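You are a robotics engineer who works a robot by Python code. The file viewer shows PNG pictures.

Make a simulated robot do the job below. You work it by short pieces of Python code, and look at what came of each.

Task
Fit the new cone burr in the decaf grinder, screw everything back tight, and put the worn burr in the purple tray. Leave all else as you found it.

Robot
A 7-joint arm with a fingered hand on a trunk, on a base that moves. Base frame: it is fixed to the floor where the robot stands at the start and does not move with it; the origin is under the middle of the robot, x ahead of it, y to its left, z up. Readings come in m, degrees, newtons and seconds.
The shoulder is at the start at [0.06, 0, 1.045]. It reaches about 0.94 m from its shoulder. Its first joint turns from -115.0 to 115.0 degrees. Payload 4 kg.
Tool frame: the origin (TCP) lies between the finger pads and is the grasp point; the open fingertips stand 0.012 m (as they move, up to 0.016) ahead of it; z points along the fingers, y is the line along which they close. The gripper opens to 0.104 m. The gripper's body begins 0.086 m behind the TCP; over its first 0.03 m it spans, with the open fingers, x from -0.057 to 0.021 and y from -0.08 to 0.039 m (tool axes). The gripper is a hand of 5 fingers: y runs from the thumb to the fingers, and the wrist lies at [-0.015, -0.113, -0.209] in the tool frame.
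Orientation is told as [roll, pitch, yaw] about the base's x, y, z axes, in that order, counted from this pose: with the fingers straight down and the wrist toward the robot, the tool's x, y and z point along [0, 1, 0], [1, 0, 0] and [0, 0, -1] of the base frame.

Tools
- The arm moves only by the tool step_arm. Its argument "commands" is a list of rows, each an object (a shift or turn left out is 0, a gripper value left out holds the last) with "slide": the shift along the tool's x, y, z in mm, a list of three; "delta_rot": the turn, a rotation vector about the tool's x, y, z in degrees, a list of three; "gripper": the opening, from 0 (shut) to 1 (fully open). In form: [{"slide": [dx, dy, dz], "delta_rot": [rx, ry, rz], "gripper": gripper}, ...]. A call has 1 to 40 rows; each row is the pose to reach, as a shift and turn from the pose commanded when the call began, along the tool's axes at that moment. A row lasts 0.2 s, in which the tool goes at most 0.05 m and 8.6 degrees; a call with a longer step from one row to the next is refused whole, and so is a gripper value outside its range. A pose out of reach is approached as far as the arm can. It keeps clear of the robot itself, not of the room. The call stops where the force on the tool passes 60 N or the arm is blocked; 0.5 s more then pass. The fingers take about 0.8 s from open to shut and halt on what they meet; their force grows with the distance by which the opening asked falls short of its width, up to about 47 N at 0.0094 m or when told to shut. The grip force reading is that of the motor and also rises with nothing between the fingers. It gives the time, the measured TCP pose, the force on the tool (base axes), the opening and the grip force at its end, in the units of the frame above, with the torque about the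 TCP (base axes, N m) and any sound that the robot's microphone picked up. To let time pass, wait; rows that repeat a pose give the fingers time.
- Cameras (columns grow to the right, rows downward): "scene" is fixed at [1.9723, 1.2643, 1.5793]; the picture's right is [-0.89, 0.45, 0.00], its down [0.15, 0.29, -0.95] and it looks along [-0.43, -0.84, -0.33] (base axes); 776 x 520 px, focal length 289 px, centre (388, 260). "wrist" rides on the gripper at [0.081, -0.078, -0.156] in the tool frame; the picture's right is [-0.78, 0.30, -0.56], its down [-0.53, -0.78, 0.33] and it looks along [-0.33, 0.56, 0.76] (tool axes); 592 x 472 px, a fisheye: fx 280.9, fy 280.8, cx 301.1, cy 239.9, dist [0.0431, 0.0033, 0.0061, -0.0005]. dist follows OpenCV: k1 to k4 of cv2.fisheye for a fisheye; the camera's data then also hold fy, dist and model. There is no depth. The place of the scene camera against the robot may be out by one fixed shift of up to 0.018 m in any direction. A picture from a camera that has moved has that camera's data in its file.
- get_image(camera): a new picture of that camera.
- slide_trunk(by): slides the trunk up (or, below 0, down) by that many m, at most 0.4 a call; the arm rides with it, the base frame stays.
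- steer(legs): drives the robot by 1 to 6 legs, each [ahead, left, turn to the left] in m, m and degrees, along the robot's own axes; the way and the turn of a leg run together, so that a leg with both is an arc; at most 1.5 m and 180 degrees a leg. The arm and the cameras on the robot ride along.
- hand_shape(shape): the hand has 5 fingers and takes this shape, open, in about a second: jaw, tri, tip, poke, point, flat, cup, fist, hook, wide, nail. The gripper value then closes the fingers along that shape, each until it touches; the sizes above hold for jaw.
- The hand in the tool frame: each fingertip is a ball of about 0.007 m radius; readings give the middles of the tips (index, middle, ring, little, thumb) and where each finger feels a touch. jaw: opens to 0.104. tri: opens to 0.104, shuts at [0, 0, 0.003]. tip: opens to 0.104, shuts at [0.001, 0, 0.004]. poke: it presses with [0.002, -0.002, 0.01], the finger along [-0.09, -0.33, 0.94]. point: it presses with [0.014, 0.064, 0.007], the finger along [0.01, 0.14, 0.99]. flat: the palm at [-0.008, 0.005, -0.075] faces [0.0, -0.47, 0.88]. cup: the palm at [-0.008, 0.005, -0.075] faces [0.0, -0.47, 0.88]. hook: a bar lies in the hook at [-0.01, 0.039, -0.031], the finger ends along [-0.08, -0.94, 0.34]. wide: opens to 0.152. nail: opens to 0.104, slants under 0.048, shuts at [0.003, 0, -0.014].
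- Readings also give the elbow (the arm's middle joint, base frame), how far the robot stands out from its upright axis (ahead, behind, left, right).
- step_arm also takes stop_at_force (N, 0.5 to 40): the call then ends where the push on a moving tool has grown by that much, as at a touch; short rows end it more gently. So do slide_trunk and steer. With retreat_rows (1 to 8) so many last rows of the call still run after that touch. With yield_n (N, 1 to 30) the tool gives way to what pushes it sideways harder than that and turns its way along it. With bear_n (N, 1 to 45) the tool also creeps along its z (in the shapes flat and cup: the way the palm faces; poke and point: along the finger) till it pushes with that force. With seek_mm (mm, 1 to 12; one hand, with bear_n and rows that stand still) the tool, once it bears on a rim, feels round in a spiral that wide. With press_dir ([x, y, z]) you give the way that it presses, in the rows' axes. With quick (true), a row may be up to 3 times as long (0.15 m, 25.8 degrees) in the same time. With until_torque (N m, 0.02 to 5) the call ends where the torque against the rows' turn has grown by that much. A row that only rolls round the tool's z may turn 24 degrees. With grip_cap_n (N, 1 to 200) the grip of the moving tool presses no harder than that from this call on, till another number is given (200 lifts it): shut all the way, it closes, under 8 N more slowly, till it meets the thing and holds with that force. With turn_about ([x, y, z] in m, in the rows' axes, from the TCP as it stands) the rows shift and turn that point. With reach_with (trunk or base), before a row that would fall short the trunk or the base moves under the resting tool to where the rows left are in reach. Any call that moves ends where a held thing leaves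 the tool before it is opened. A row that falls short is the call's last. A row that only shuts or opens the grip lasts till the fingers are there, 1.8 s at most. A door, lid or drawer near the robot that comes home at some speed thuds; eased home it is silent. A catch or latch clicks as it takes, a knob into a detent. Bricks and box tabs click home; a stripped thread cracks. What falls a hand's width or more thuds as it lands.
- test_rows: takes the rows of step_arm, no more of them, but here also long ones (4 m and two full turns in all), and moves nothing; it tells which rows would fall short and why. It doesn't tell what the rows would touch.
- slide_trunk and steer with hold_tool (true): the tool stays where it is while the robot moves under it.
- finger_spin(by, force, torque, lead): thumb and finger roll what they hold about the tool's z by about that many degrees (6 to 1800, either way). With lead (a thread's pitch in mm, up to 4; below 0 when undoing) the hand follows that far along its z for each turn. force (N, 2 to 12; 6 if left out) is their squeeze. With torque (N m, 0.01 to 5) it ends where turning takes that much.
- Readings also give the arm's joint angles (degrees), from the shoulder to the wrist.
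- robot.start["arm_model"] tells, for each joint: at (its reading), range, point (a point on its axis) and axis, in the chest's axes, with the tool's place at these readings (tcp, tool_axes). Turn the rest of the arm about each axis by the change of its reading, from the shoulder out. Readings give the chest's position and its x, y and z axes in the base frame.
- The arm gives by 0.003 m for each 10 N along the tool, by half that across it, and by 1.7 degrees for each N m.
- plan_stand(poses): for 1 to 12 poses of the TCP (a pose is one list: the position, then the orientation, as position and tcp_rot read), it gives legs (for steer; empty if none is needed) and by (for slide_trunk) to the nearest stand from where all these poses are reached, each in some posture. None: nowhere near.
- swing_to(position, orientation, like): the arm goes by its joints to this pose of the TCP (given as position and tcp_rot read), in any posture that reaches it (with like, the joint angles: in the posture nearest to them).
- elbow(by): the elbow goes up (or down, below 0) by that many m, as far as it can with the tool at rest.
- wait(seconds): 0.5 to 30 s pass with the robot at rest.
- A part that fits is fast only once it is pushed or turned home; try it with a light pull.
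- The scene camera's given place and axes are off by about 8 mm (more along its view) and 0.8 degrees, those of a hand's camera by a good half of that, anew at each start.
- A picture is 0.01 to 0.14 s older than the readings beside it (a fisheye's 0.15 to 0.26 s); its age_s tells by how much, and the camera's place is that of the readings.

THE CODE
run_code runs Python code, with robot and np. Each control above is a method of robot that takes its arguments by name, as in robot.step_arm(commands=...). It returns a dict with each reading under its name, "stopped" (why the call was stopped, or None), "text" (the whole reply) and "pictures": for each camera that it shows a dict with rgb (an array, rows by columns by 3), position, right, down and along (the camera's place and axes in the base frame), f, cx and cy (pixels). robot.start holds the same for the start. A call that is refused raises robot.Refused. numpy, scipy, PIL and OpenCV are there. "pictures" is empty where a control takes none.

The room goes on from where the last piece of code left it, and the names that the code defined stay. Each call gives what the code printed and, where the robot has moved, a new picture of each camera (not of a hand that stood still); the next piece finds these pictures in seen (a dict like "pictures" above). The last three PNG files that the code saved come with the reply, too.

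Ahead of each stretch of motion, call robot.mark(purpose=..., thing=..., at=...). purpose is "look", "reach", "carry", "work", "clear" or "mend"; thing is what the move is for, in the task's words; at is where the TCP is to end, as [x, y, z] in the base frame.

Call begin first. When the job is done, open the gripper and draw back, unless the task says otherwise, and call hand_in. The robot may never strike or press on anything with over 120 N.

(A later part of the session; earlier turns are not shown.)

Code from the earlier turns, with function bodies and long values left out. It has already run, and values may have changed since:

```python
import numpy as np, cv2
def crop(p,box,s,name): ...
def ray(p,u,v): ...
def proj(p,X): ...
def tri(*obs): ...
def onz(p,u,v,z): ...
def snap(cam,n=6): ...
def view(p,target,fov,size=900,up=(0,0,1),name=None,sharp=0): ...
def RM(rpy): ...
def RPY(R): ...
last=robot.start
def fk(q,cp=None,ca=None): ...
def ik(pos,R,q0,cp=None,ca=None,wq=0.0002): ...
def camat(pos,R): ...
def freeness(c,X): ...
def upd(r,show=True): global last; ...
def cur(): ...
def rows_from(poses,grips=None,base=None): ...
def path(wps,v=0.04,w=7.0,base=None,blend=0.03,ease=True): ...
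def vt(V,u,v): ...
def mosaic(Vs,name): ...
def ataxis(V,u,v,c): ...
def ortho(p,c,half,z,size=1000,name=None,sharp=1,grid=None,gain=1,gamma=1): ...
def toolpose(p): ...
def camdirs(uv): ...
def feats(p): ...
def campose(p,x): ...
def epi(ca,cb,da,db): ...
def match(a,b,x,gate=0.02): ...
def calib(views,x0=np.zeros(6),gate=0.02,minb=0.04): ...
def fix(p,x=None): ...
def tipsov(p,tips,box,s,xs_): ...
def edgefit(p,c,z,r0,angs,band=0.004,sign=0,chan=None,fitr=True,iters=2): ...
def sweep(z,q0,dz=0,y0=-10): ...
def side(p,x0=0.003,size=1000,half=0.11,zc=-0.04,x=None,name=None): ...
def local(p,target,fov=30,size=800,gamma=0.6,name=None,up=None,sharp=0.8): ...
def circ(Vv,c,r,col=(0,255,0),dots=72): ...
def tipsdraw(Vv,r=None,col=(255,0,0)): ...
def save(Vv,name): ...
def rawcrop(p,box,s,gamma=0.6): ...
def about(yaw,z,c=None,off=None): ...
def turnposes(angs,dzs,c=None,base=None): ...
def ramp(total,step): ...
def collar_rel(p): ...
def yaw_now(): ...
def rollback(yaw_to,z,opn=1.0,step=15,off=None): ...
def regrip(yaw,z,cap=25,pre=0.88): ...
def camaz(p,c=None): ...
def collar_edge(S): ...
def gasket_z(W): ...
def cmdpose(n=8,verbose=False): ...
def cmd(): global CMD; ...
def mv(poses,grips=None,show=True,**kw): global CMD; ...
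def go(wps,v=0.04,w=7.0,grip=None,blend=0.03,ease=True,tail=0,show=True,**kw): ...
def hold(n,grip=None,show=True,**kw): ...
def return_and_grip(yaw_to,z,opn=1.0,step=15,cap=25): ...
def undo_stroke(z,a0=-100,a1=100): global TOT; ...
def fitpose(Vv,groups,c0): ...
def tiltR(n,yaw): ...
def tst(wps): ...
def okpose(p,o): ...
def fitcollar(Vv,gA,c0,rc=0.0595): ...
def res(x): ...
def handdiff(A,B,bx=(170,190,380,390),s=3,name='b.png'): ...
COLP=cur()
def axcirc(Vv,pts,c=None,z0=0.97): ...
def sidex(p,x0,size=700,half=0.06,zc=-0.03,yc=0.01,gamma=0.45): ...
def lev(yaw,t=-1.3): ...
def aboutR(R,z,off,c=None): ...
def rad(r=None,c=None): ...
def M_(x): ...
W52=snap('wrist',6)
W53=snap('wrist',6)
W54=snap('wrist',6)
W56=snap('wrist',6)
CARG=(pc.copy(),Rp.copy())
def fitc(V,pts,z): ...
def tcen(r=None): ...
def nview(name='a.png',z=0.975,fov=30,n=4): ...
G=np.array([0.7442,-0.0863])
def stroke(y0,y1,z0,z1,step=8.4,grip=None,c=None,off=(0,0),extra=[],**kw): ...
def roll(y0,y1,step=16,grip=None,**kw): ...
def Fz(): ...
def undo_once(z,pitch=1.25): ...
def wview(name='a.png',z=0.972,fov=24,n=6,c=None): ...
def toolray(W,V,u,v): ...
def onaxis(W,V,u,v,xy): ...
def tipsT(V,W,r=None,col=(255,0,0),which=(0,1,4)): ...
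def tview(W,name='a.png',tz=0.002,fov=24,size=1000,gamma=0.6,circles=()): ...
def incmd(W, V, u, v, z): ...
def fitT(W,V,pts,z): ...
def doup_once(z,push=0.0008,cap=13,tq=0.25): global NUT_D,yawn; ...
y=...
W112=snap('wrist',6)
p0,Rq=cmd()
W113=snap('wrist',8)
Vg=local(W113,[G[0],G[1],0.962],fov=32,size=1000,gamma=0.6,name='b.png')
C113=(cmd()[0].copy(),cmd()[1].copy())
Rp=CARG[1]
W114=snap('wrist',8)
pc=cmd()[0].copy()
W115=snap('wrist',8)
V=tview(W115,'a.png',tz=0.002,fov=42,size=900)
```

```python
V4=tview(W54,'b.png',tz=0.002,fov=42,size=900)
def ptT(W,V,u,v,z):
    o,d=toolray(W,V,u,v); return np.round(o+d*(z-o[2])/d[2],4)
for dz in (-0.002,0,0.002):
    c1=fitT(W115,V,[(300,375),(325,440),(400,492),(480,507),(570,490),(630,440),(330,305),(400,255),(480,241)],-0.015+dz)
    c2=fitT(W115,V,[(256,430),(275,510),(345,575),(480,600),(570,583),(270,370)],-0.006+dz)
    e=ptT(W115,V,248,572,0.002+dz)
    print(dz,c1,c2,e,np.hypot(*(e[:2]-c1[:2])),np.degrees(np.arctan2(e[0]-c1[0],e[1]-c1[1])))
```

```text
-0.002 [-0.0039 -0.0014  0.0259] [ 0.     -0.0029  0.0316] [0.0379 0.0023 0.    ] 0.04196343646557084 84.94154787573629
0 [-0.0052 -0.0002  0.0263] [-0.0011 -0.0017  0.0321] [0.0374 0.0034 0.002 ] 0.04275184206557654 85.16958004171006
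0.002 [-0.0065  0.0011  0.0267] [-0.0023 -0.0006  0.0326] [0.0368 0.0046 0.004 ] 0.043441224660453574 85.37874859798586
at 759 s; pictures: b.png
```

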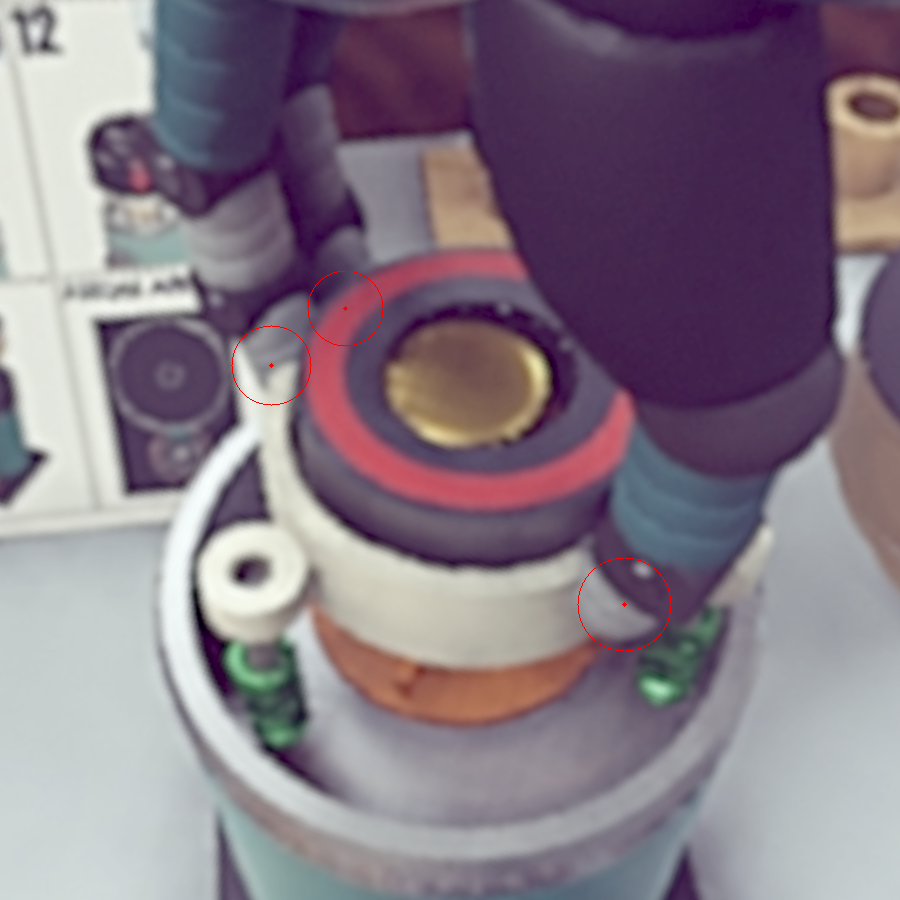

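```python
Rc=M_(lev(24.3)); ps=np.array([0.7442,-0.0853,1.012])
go([(pc+[0,0,0.08],Rp),([0.795,0.05,1.0],M_(lev(0))),([0.765,-0.03,1.05],M_(lev(18))),([ps[0],ps[1],1.04],Rc),(ps,Rc)],v=0.024,w=6,blend=0.025,tail=1,show=False); print(last['stopped'],last['joint angles'])
go([([ps[0],ps[1],0.9822],Rc)],v=0.004,stop_at_force=3,tail=2,show=False); rad(); print(last['stopped'],cmd()[0],last['fingertips'])
W116=snap('wrist',8); V=tview(W116,None,tz=0.002,fov=42,size=900); V4=tview(W54,None,tz=0.002,fov=42,size=900); mosaic([V,V4],'a.png')
```

```text
None [27.1, 34.7, 11.9, 94.0, 41.0, 28.9, -75.7]
I r=0.0361 z=0.9794 | M r=0.0379 z=0.9792 | R r=0.0245 z=1.0489 | L r=0.0366 z=1.0528 | T r=0.0385 z=0.9793
    position: [0.7433, -0.0855, 0.9829]
    force: [0.2, 1.3, -2.7]
    mean force: [-0.13, 1.03, -3.56]
    moment: [-0.02, 0.03, -0.01]
    opening: 0.0585
    gripper_force: 15.9
    touch: [[0.0063, 0.0311, 0.0037], [-0.008, 0.0319, 0.004], -, -, [0.0003, -0.0325, 0.0029]]
None [ 0.7442 -0.0853  0.9822] [[0.0092, 0.035, 0.0043], [-0.0092, 0.0374, 0.0046], [-0.025, -0.0039, -0.0661], [-0.037, -0.0057, -0.07], [0.0009, -0.038, 0.0027]]
at 766 s; pictures: scene, wrist, a.png
```

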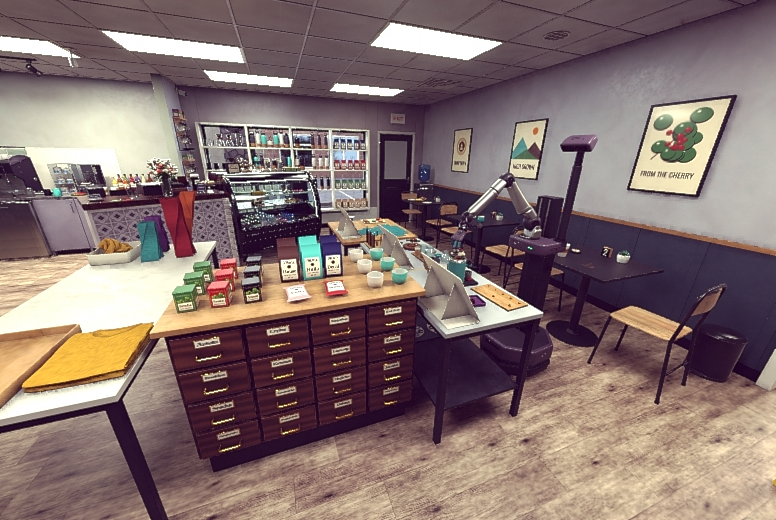

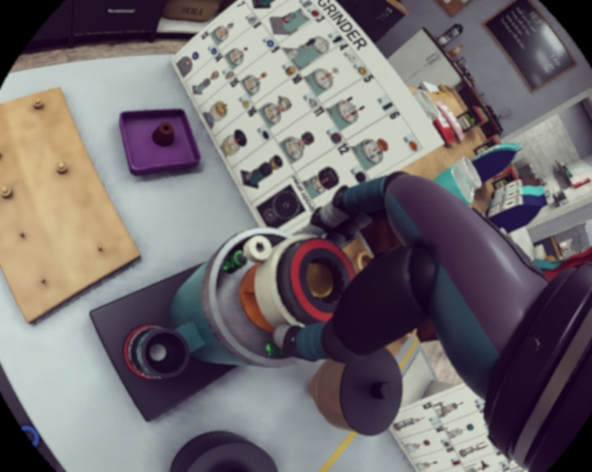

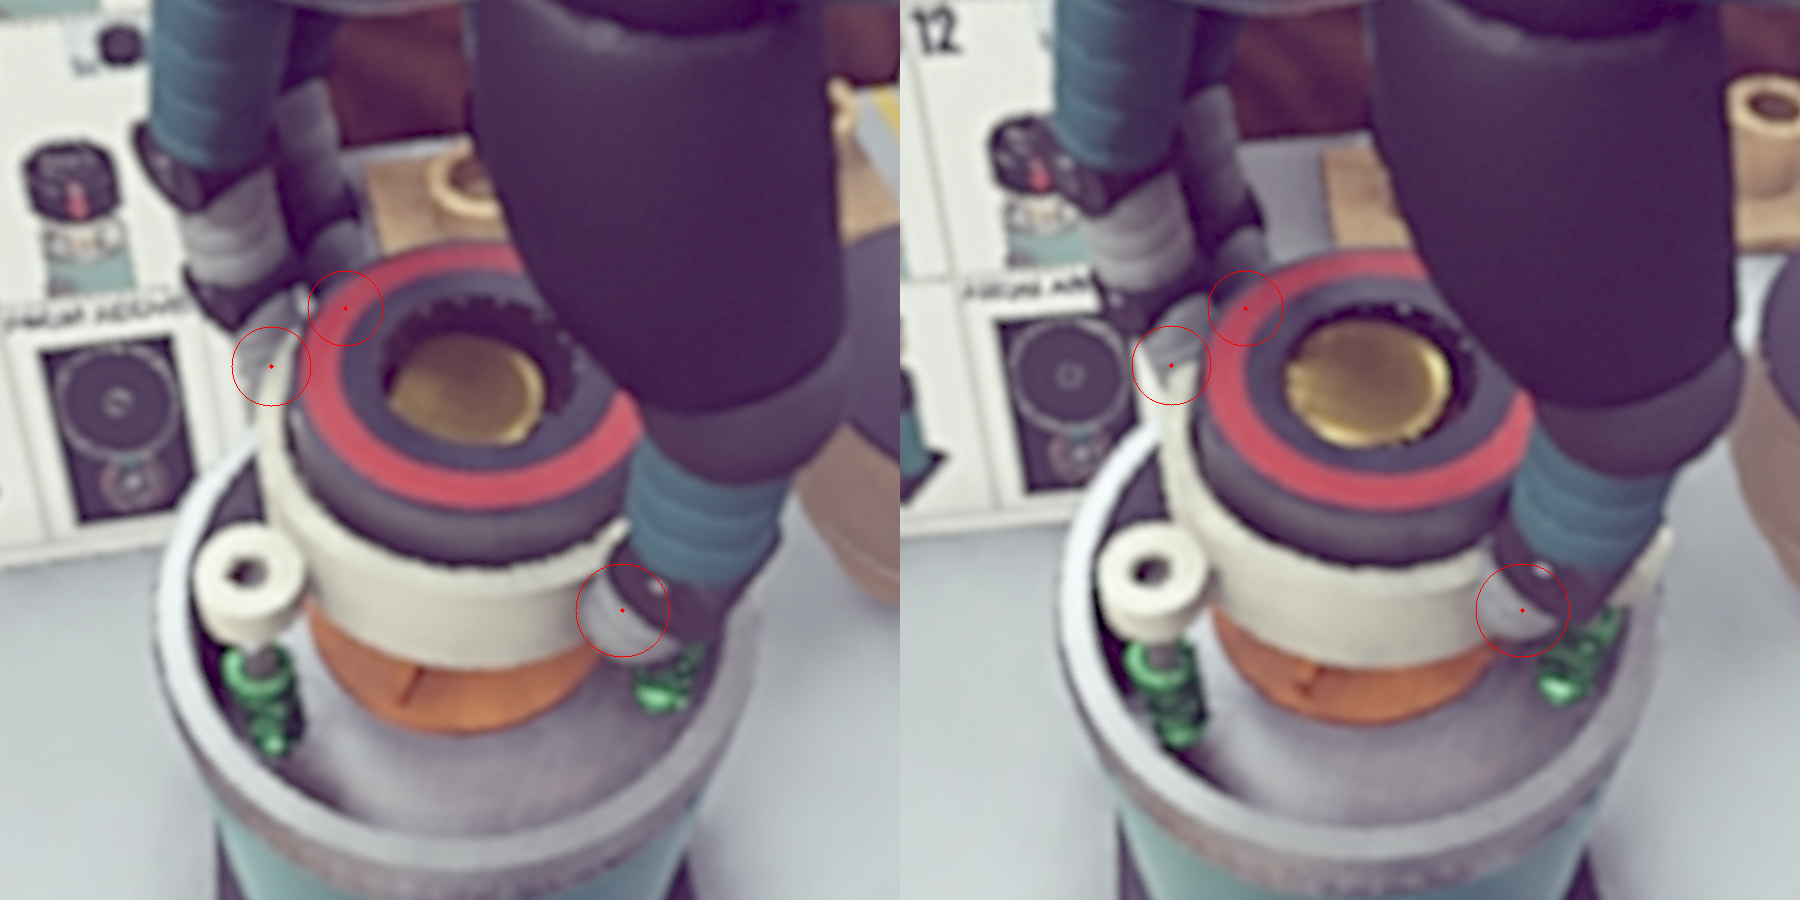

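```python
ps=np.array([0.7436,-0.0842,0.981])
mv([(ps,Rc)],show=False)
go([([ps[0],ps[1],0.961],Rc)],v=0.0015,ease=False,stop_at_force=4.5,show=False); rad(); print(last['stopped'],cmd()[0])
W117=snap('wrist',8); V=tview(W117,None,tz=0.002,fov=42,size=900); V4=tview(W53,None,tz=0.002,fov=42,size=900); mosaic([V,V4],'a.png')
```

```text
I r=0.0379 z=0.9668 | M r=0.0389 z=0.9665 | R r=0.0225 z=1.0364 | L r=0.0347 z=1.0403 | T r=0.0368 z=0.9669
    position: [0.7438, -0.0833, 0.9704]
    force: [1.5, 2.1, -2.3]
    moment: [0.01, -0.05, 0.02]
    opening: 0.0585
    gripper_force: 15.6
    touch: [[0.0078, 0.0318, 0.0036], [-0.0086, 0.0321, 0.0046], -, -, [-0.0002, -0.0331, 0.0028]]
    stopped in row 10: the force on the tool changed by as much as was asked; the commanded pose now lies on the row's line, as far along as the tool got
stopped in row 10: the force on the tool changed by as much as was asked; the commanded pose now lies on the row's line, as far along as the tool got [ 0.7437 -0.0843  0.9714]
at 769 s; pictures: scene, wrist, a.png
```

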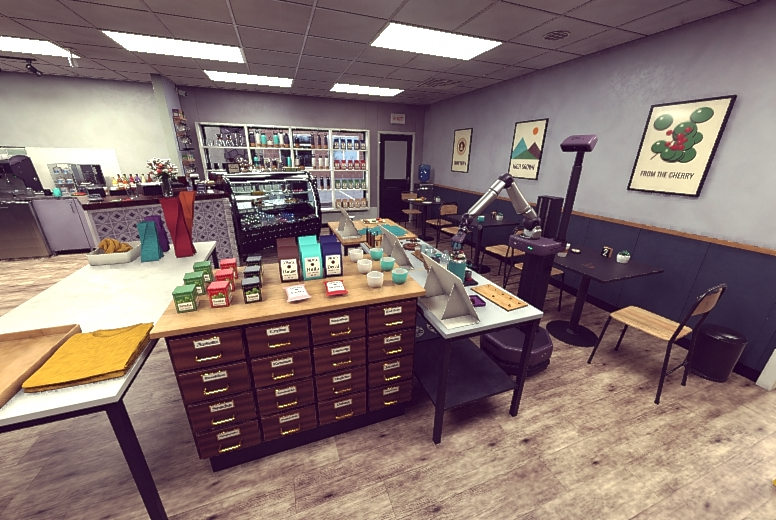

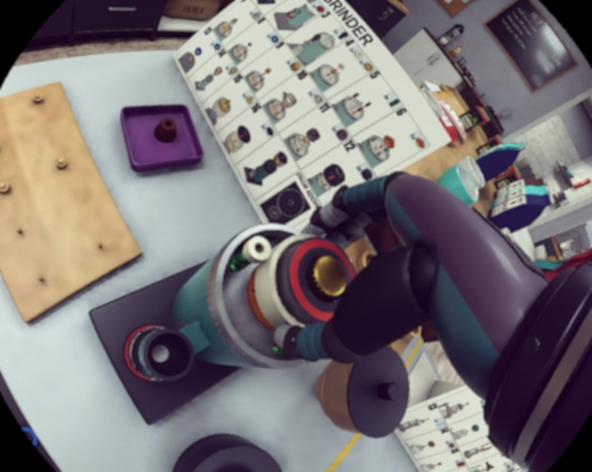

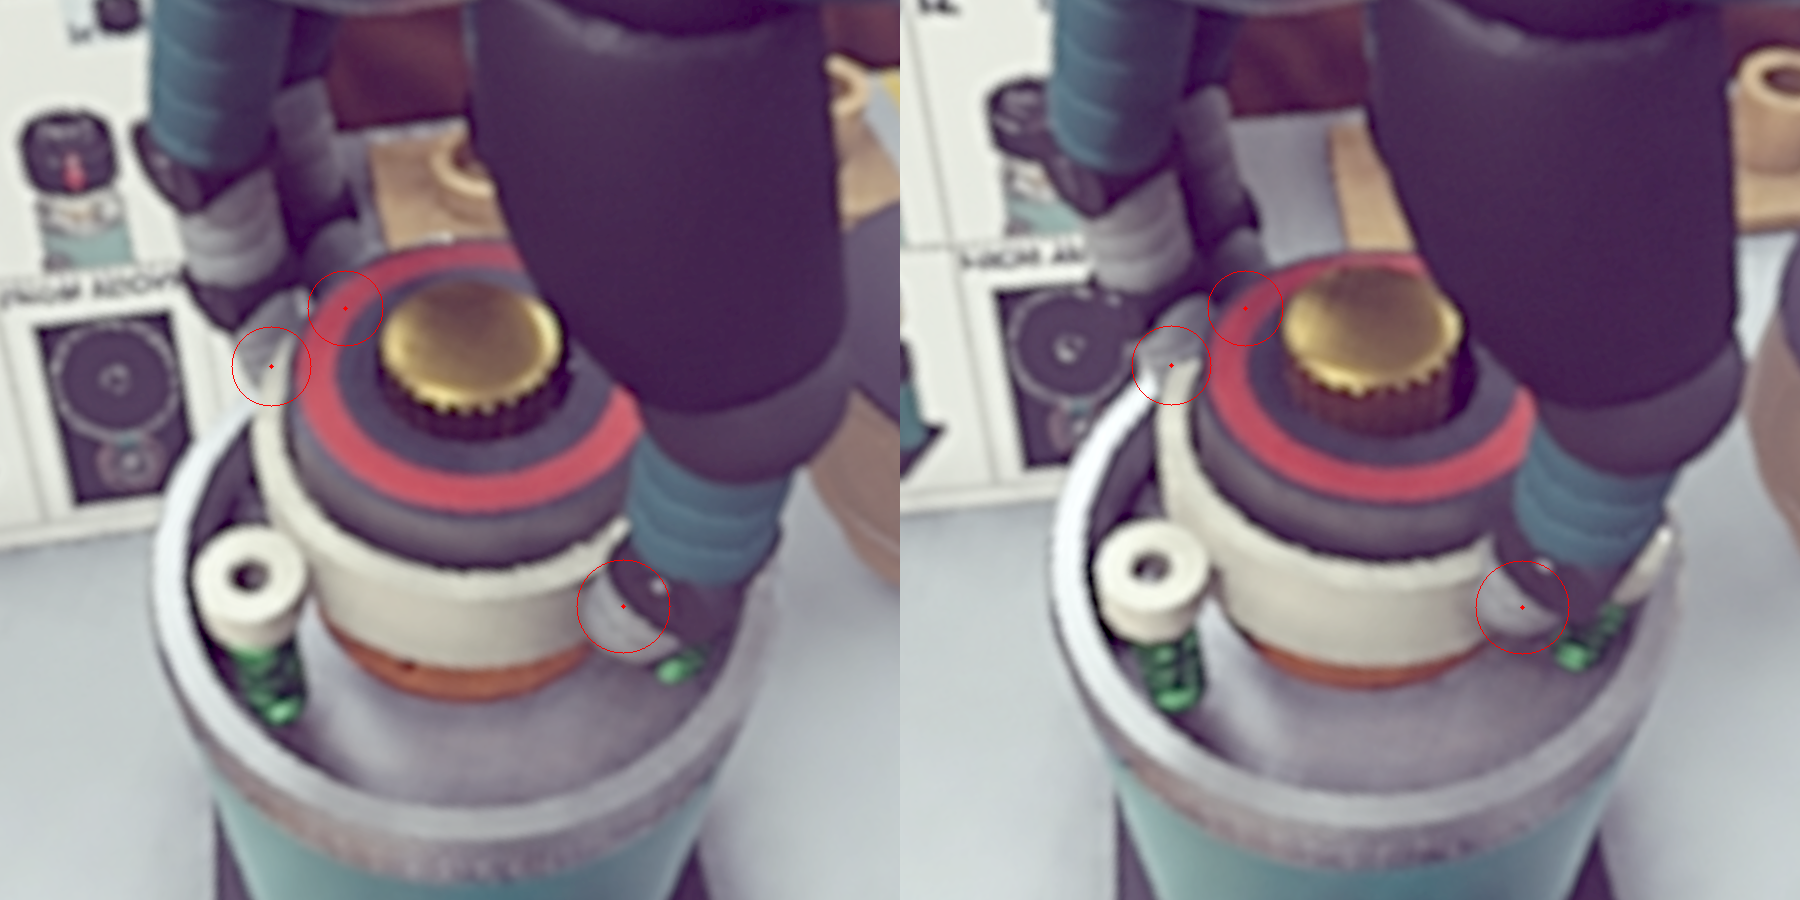

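```python
Rc=M_(lev(25.0)); ps=np.array([0.7443,-0.0836,0.9712])
mv([(ps,Rc),(ps,Rc)],show=False); print(last['force'],last['moment'])
go([([ps[0],ps[1],0.960],Rc)],v=0.0012,ease=False,stop_at_force=5,show=False); rad(); print(last['stopped'],cmd()[0])
W118=snap('wrist',8); V=tview(W118,None,tz=0.002,fov=42,size=900); V4=tview(W52,None,tz=0.002,fov=42,size=900); mosaic([V,V4],'a.png')
```

```text
[1.2, 1.3, -1.2] [-0.01, 0.0, 0.01]
I r=0.0348 z=0.9603 | M r=0.0353 z=0.9606 | R r=0.0224 z=1.0293 | L r=0.0330 z=1.0337 | T r=0.0327 z=0.9604
    position: [0.7449, -0.0828, 0.9633]
    force: [0.0, 2.0, -3.4]
    moment: [-0.02, 0.05, 0.07]
    opening: 0.0507
    gripper_force: 16.2
    touch: [[0.0092, 0.0301, 0.0039], [-0.008, 0.0321, 0.0052], -, -, [0.0003, -0.0335, 0.0031]]
    stopped in row 10: the force on the tool changed by as much as was asked; the commanded pose now lies on the row's line, as far along as the tool got
stopped in row 10: the force on the tool changed by as much as was asked; the commanded pose now lies on the row's line, as far along as the tool got [ 0.7446 -0.0836  0.963 ]
at 772 s; pictures: scene, wrist, a.png
```

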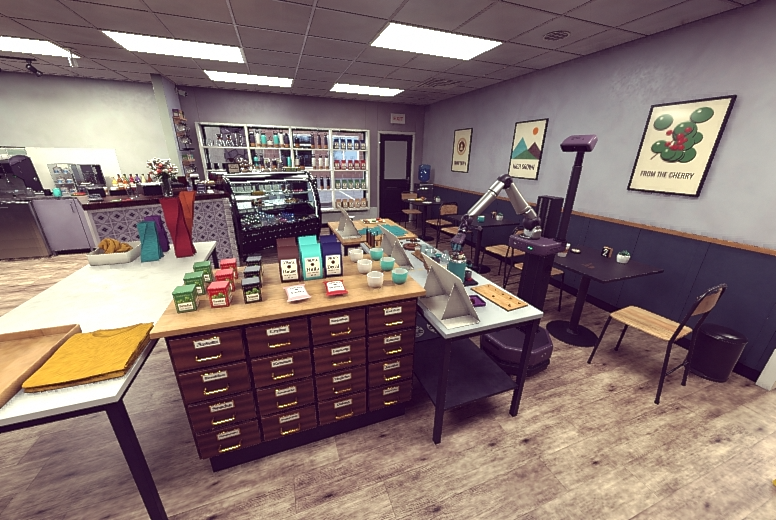

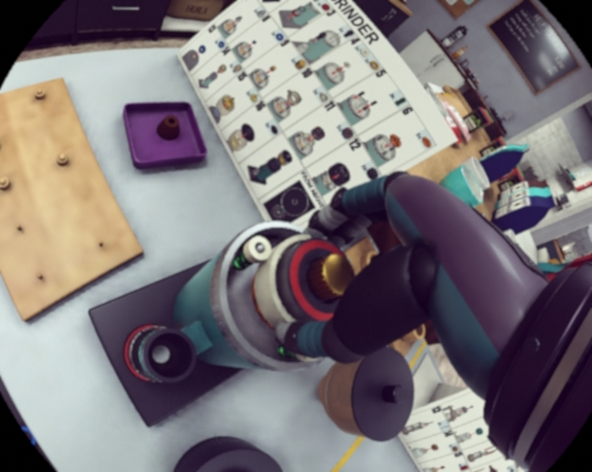

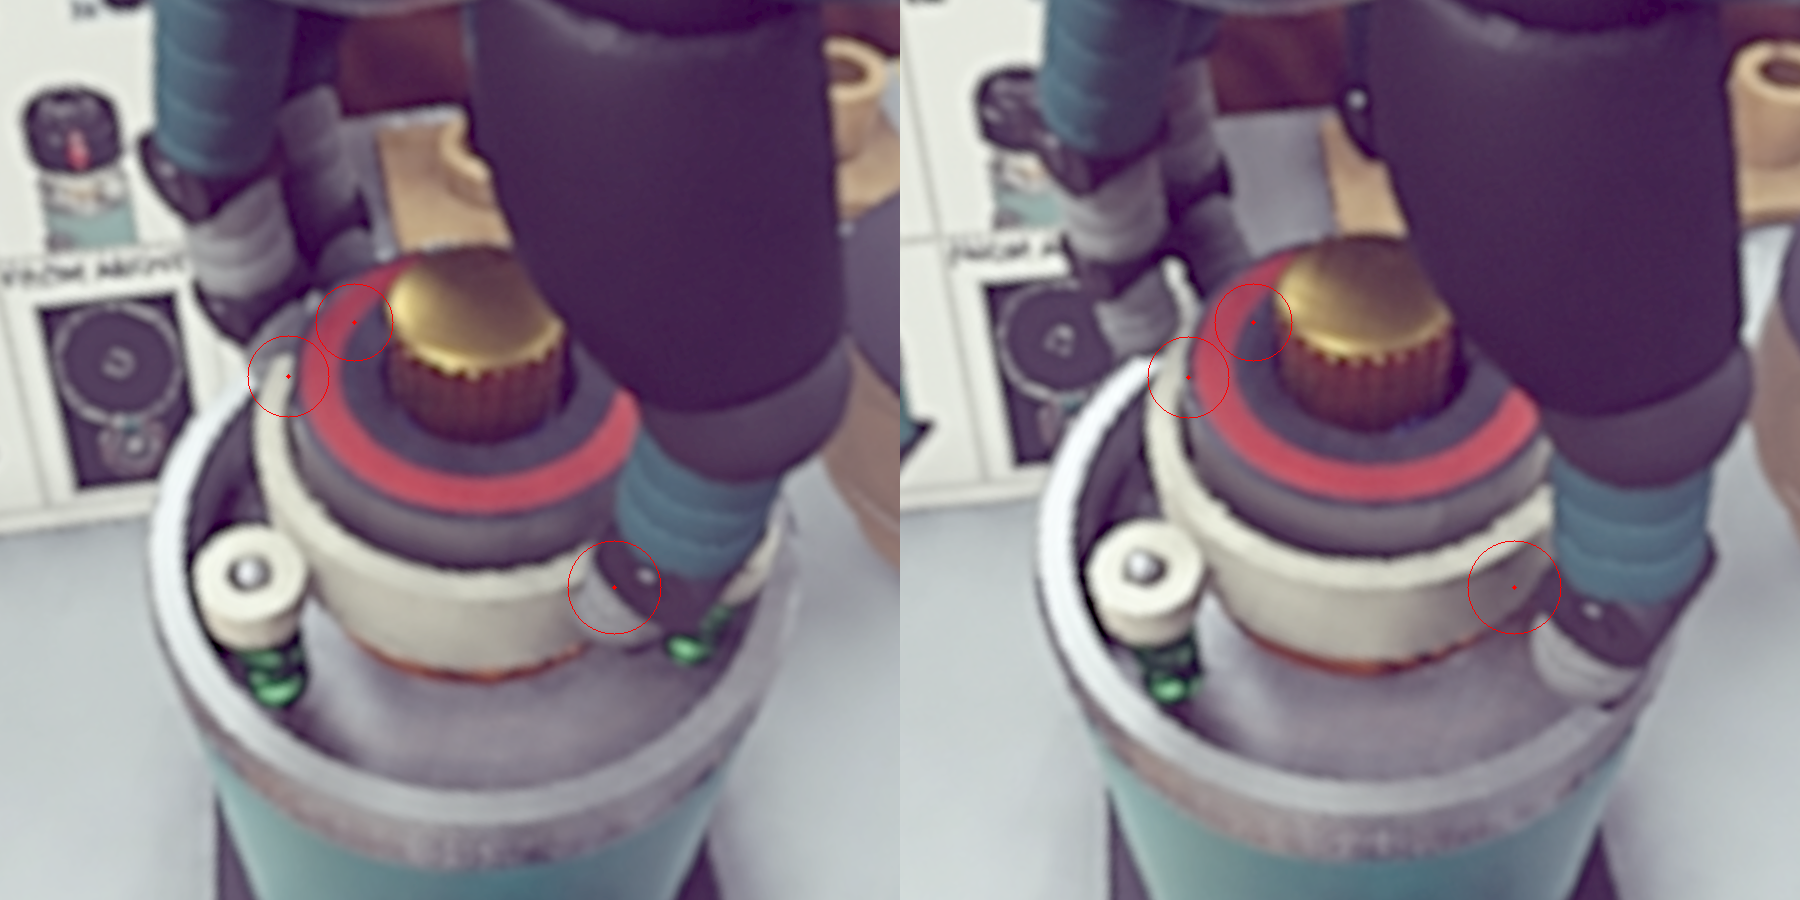

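```python
robot.mark(purpose='clear',thing='burr carrier with the ring burr',at=[G[0],G[1],1.04])
p0,Rq=cmd()
mv([(p0-[0,0,0.001],Rq)]*3,grips=[0.76]*3,show=False); print(last['force'])
Rk=M_(lev(-10))
go([(p0+[0,0,0.04],Rq),([0.735,-0.10,1.05],M_(lev(10)))],v=0.02,blend=0.015,grip=0.76,tail=1,show=False)
W119=snap('wrist',8); Vg=local(W119,[G[0],G[1],0.962],fov=30,size=1000,gamma=0.6,name='b.png')
print(COLP)
COL=np.array([0.610,-0.2455])
robot.mark(purpose='reach',thing='screw collar',at=[COL[0],COL[1],0.828])
go([([0.65,-0.215,1.02],Rk),([COL[0],COL[1],0.95],Rk),([COL[0],COL[1],0.855],Rk)],v=0.03,blend=0.03,grip=0.76,tail=2,show=False); rad(c=COL); print(last['joint angles'],last['elbow'])
W120=snap('wrist',8); V=tview(W120,'a.png',tz=0.025,fov=45,size=1000,gamma=0.5,circles=[([COL[0],COL[1],0.8355],0.029),([COL[0],COL[1],0.8355],0.023),([COL[0],COL[1],0.8145],0.058)])
```

```text
[1.2, -0.3, 0.4]
(array([ 0.6096, -0.2463,  0.8291]), array([[ 0.1736,  0.9848, -0.0069],
       [ 0.9848, -0.1736,  0.0012],
       [ 0.    , -0.007 , -1.    ]]))
I r=0.0480 z=0.8499 | M r=0.0489 z=0.8501 | R r=0.0265 z=0.9092 | L r=0.0377 z=0.9147 | T r=0.0475 z=0.8500
    position: [0.61, -0.2458, 0.8532]
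    force: [-1.0, -1.1, 0.1]
    mean force: [0.12, -0.03, 0.21]
    moment: [0.02, -0.02, 0.01]
    opening: 0.0808
    gripper_force: 0.0
[77.6, 61.0, 47.8, 111.7, 47.5, -16.7, -99.3] [0.2584, -0.2992, 1.3138]
at 778 s; pictures: scene, wrist, b.png, a.png
```

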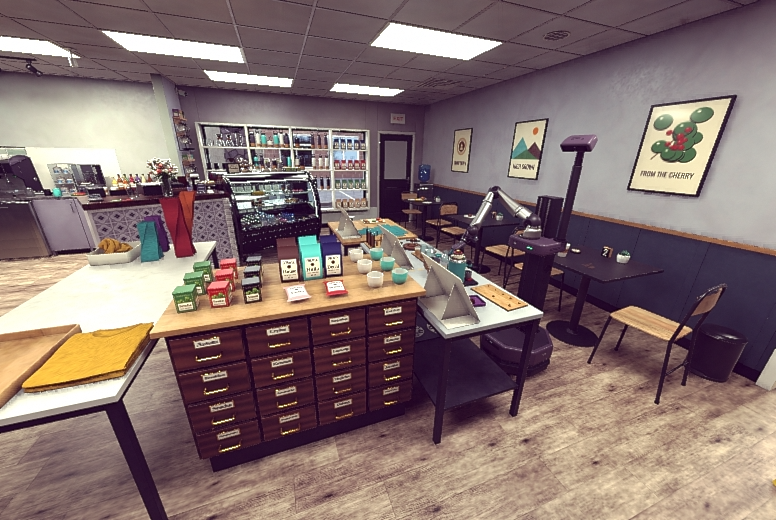

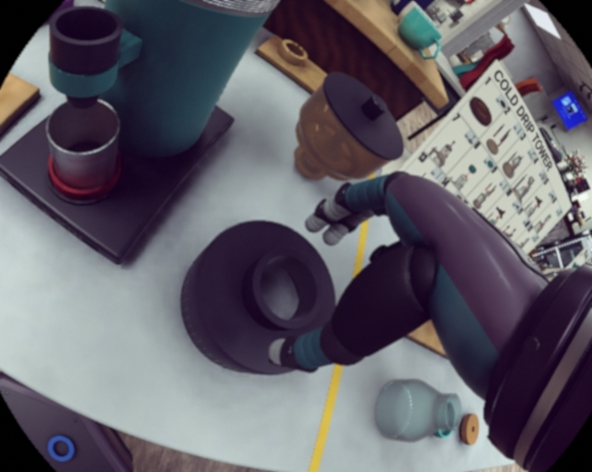

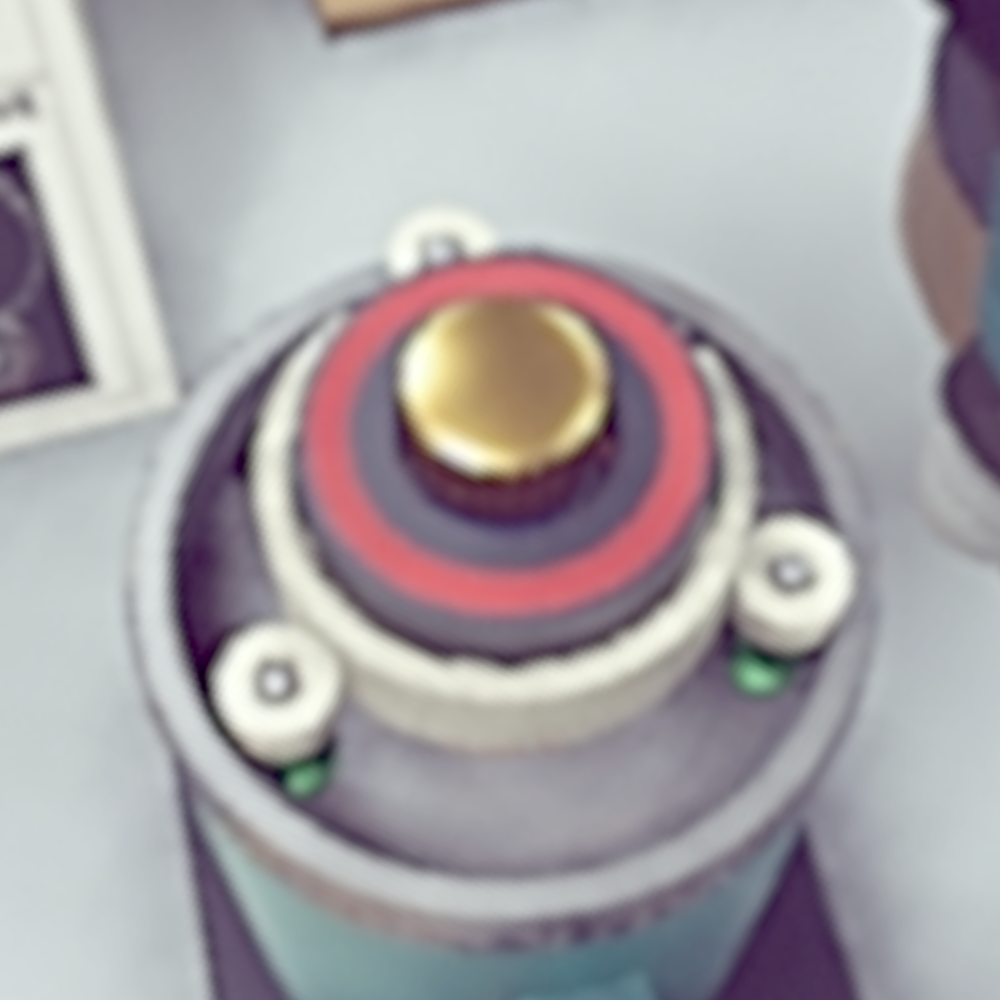

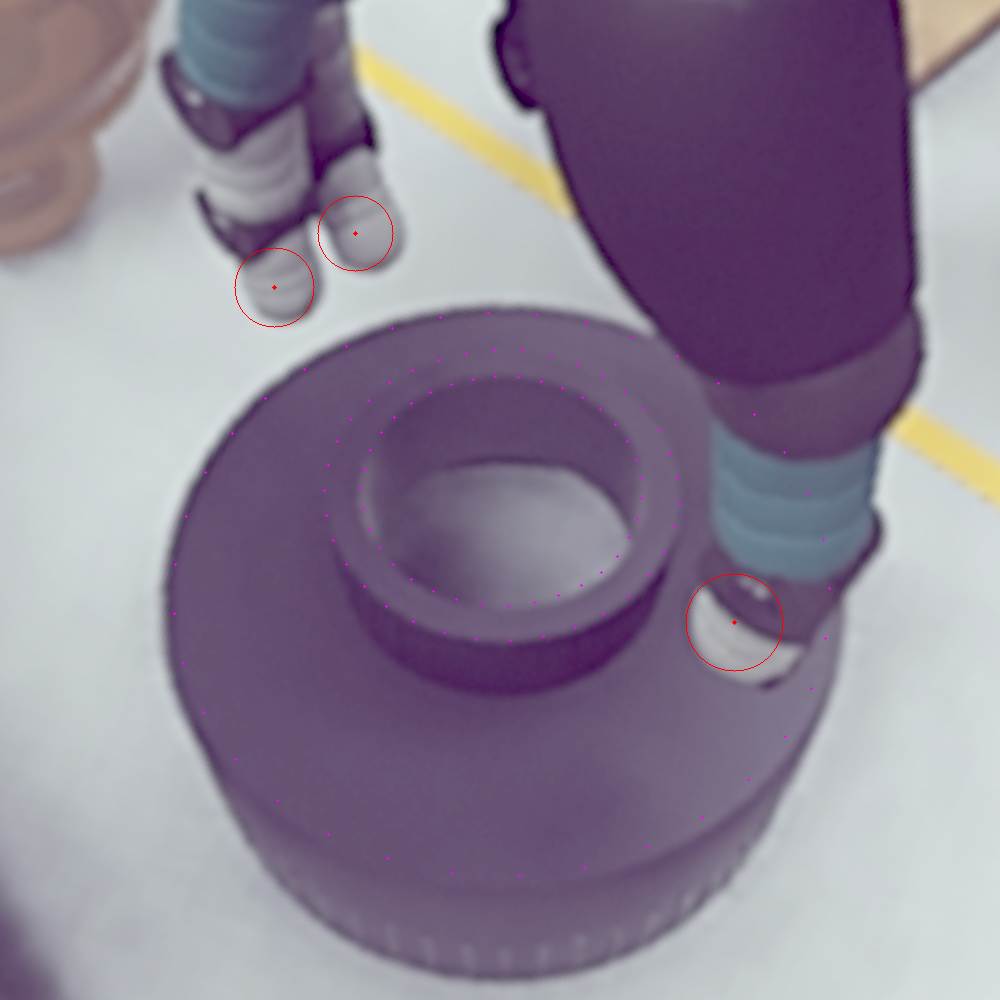

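```python
Rk=M_(lev(-10,-1.0)); pk=np.array([0.6098,-0.2458,0.8280])
go([(pk,Rk)],v=0.008,grip=0.68,tail=1,show=False); print(last['force'])
hold(2,grip=0.0,grip_cap_n=15,show=False); rad(c=pk); print(last['fingertips'])
W121=snap('wrist',6)
robot.mark(purpose='carry',thing='screw collar',at=[G[0],G[1],1.003])
mv([(pk+[0,0,z],Rk) for z in (0.002,0.007,0.015,0.025,0.03,0.03)],show=False); rad(c=pk); print(last['fingertips'],last['stopped'])
W122=snap('wrist',6); mosaic([tview(W121,None,tz=0.015,fov=50,size=900,gamma=0.5),tview(W122,None,tz=0.015,fov=50,size=900,gamma=0.5)],'a.png')
```

```text
[0.1, 0.9, -0.2]
I r=0.0325 z=0.8239 | M r=0.0319 z=0.8246 | R r=0.0264 z=0.8907 | L r=0.0378 z=0.8953 | T r=0.0332 z=0.8240
    position: [0.6091, -0.2461, 0.8277]
    force: [0.3, -0.8, -0.6]
    mean force: [0.66, -0.28, 0.04]
    moment: [-0.01, 0.07, 0.01]
    opening: 0.0496
    gripper_force: 15.2
    touch: [[0.0085, 0.0281, 0.0045], [-0.0077, 0.0278, 0.0041], -, -, [0.0014, -0.0289, 0.003]]
[[0.0092, 0.0319, 0.0043], [-0.0085, 0.0312, 0.0036], [-0.0246, -0.0069, -0.0631], [-0.0362, -0.0078, -0.0677], [0.0008, -0.0326, 0.0032]]
I r=0.0318 z=0.8546 | M r=0.0318 z=0.8553 | R r=0.0288 z=0.9244 | L r=0.0392 z=0.9291 | T r=0.0349 z=0.8544
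    position: [0.6084, -0.2473, 0.8583]
    force: [-0.8, 0.5, -2.7]
    moment: [0.0, -0.02, 0.02]
    opening: 0.0496
    gripper_force: 15.1
    touch: [[0.0082, 0.0285, 0.0043], [-0.0083, 0.0269, 0.0043], -, -, [0.0011, -0.0296, 0.003]]
[[0.0092, 0.0319, 0.0043], [-0.0085, 0.0312, 0.0036], [-0.0261, -0.0049, -0.0662], [-0.037, -0.0036, -0.0709], [-0.0005, -0.0338, 0.0033]] None
at 783 s; pictures: scene, wrist, a.png
```

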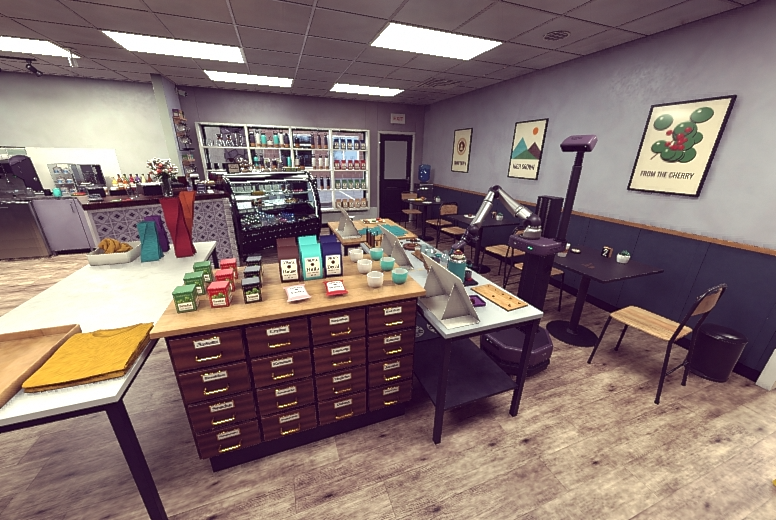

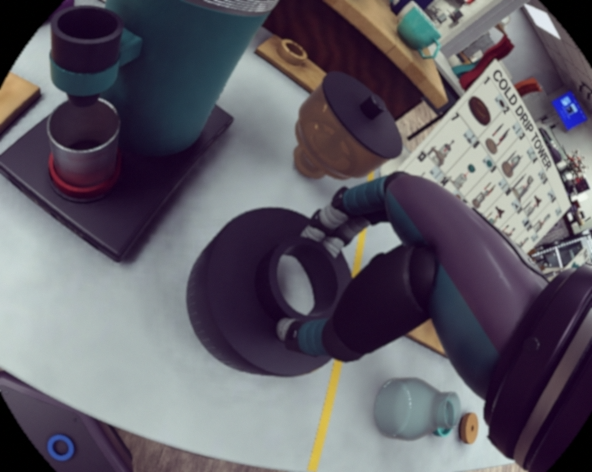

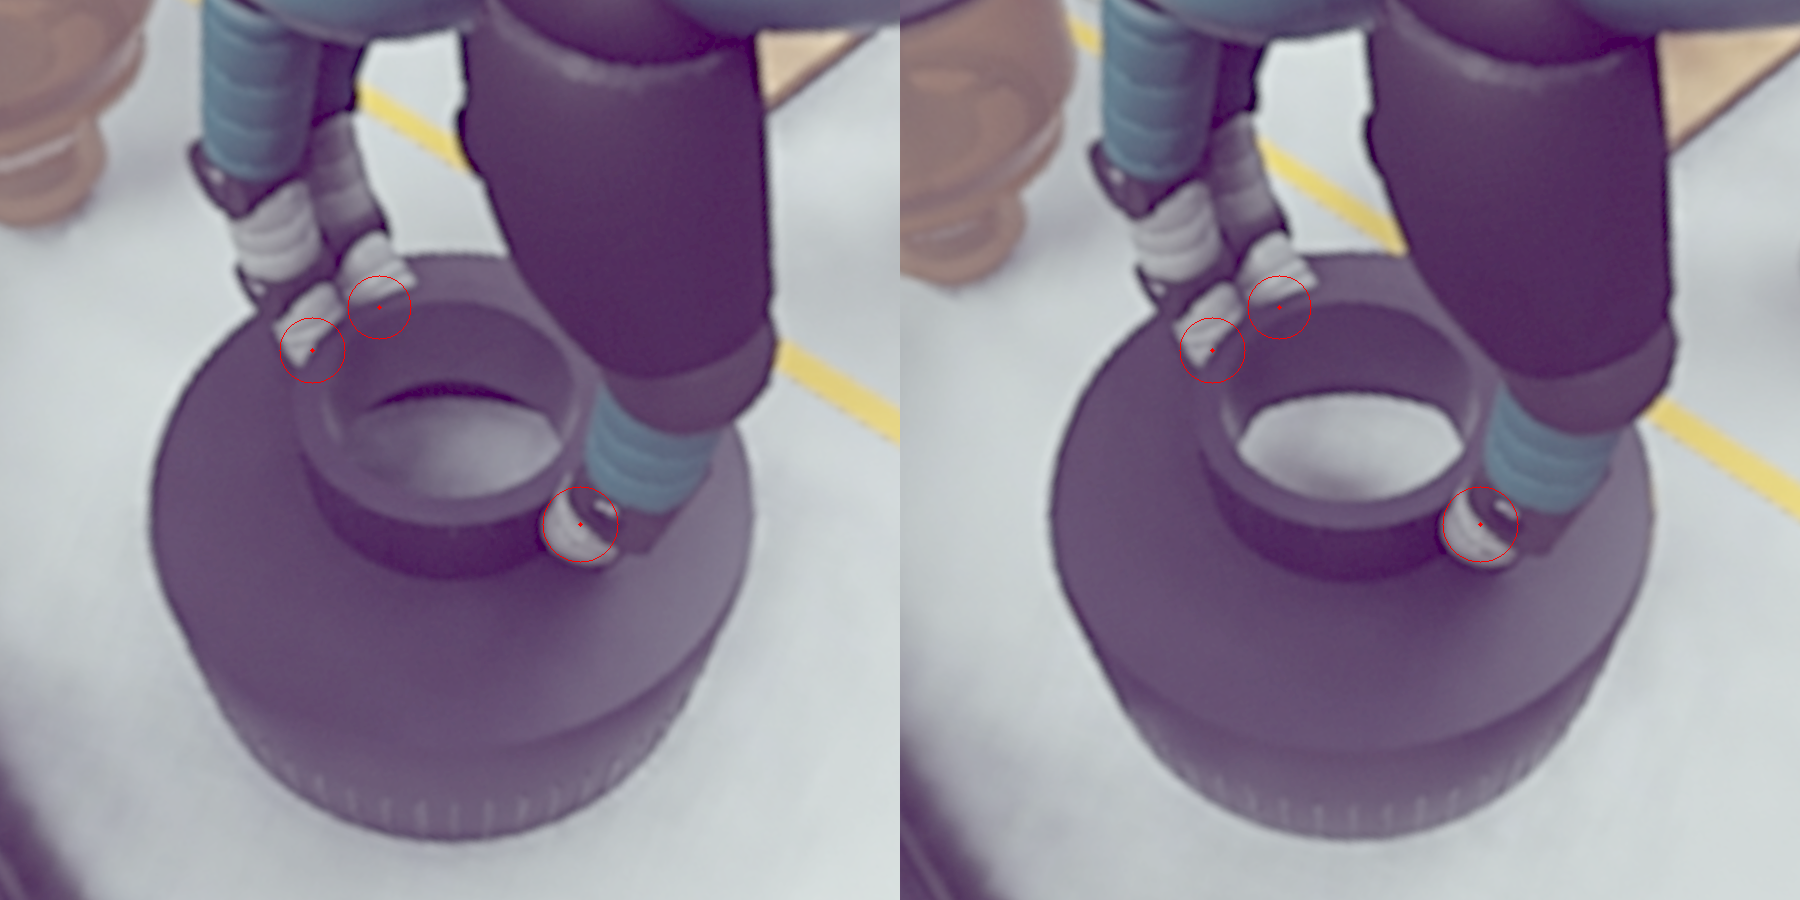

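```python
GC=np.array([0.7448,-0.0858]); OFFC=np.array([0.001,-0.0003])
def cpose(yaw,z,t=-1.0,c=None,off=None):
    c=GC if c is None else c; off=OFFC if off is None else off
    Ry=M_(lev(yaw,t)); Rh=M_(lev(yaw,0))
    return (np.r_[c,z]-Rh[:,0]*off[0]-Rh[:,1]*off[1],Ry)
go([(pk+[0,0,0.16],Rk),([0.635,-0.215,1.07],M_(lev(5,-1))),([0.70,-0.14,1.10],M_(lev(35,-1))),cpose(60,1.09),cpose(60,1.025)],v=0.022,w=6,blend=0.025,tail=2,show=False); rad(); print(last['stopped'],last['joint angles'],last['fingertips'])
W123=snap('wrist',8); V=tview(W123,None,tz=0.015,fov=50,size=900,gamma=0.5); 
V2=tview(W123,'b.png',tz=0.06,fov=50,size=1000,gamma=0.6,circles=[([GC[0],GC[1],0.925],0.055),([GC[0],GC[1],0.956],0.058)])
mosaic([tview(W122,None,tz=0.015,fov=50,size=900,gamma=0.5),V],'a.png')
```

```text
I r=0.0340 z=1.0213 | M r=0.0341 z=1.0220 | R r=0.0281 z=1.0914 | L r=0.0387 z=1.0961 | T r=0.0326 z=1.0213
    position: [0.7465, -0.0862, 1.0251]
    force: [0.3, 1.3, -2.5]
    mean force: [-0.02, -0.03, -2.03]
    moment: [-0.03, 0.01, -0.01]
    opening: 0.0494
    gripper_force: 15.1
    touch: [[0.0083, 0.0281, 0.0042], [-0.0077, 0.0267, 0.0045], -, -, [0.0002, -0.0289, 0.0031]]
None [31.5, 43.6, 17.0, 76.4, 30.7, 57.8, -95.9] [[0.0092, 0.0319, 0.0043], [-0.0085, 0.0312, 0.0036], [-0.0261, -0.0049, -0.0662], [-0.037, -0.0036, -0.0709], [-0.0005, -0.0338, 0.0033]]
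at 788 s; pictures: scene, wrist, b.png, a.png
```

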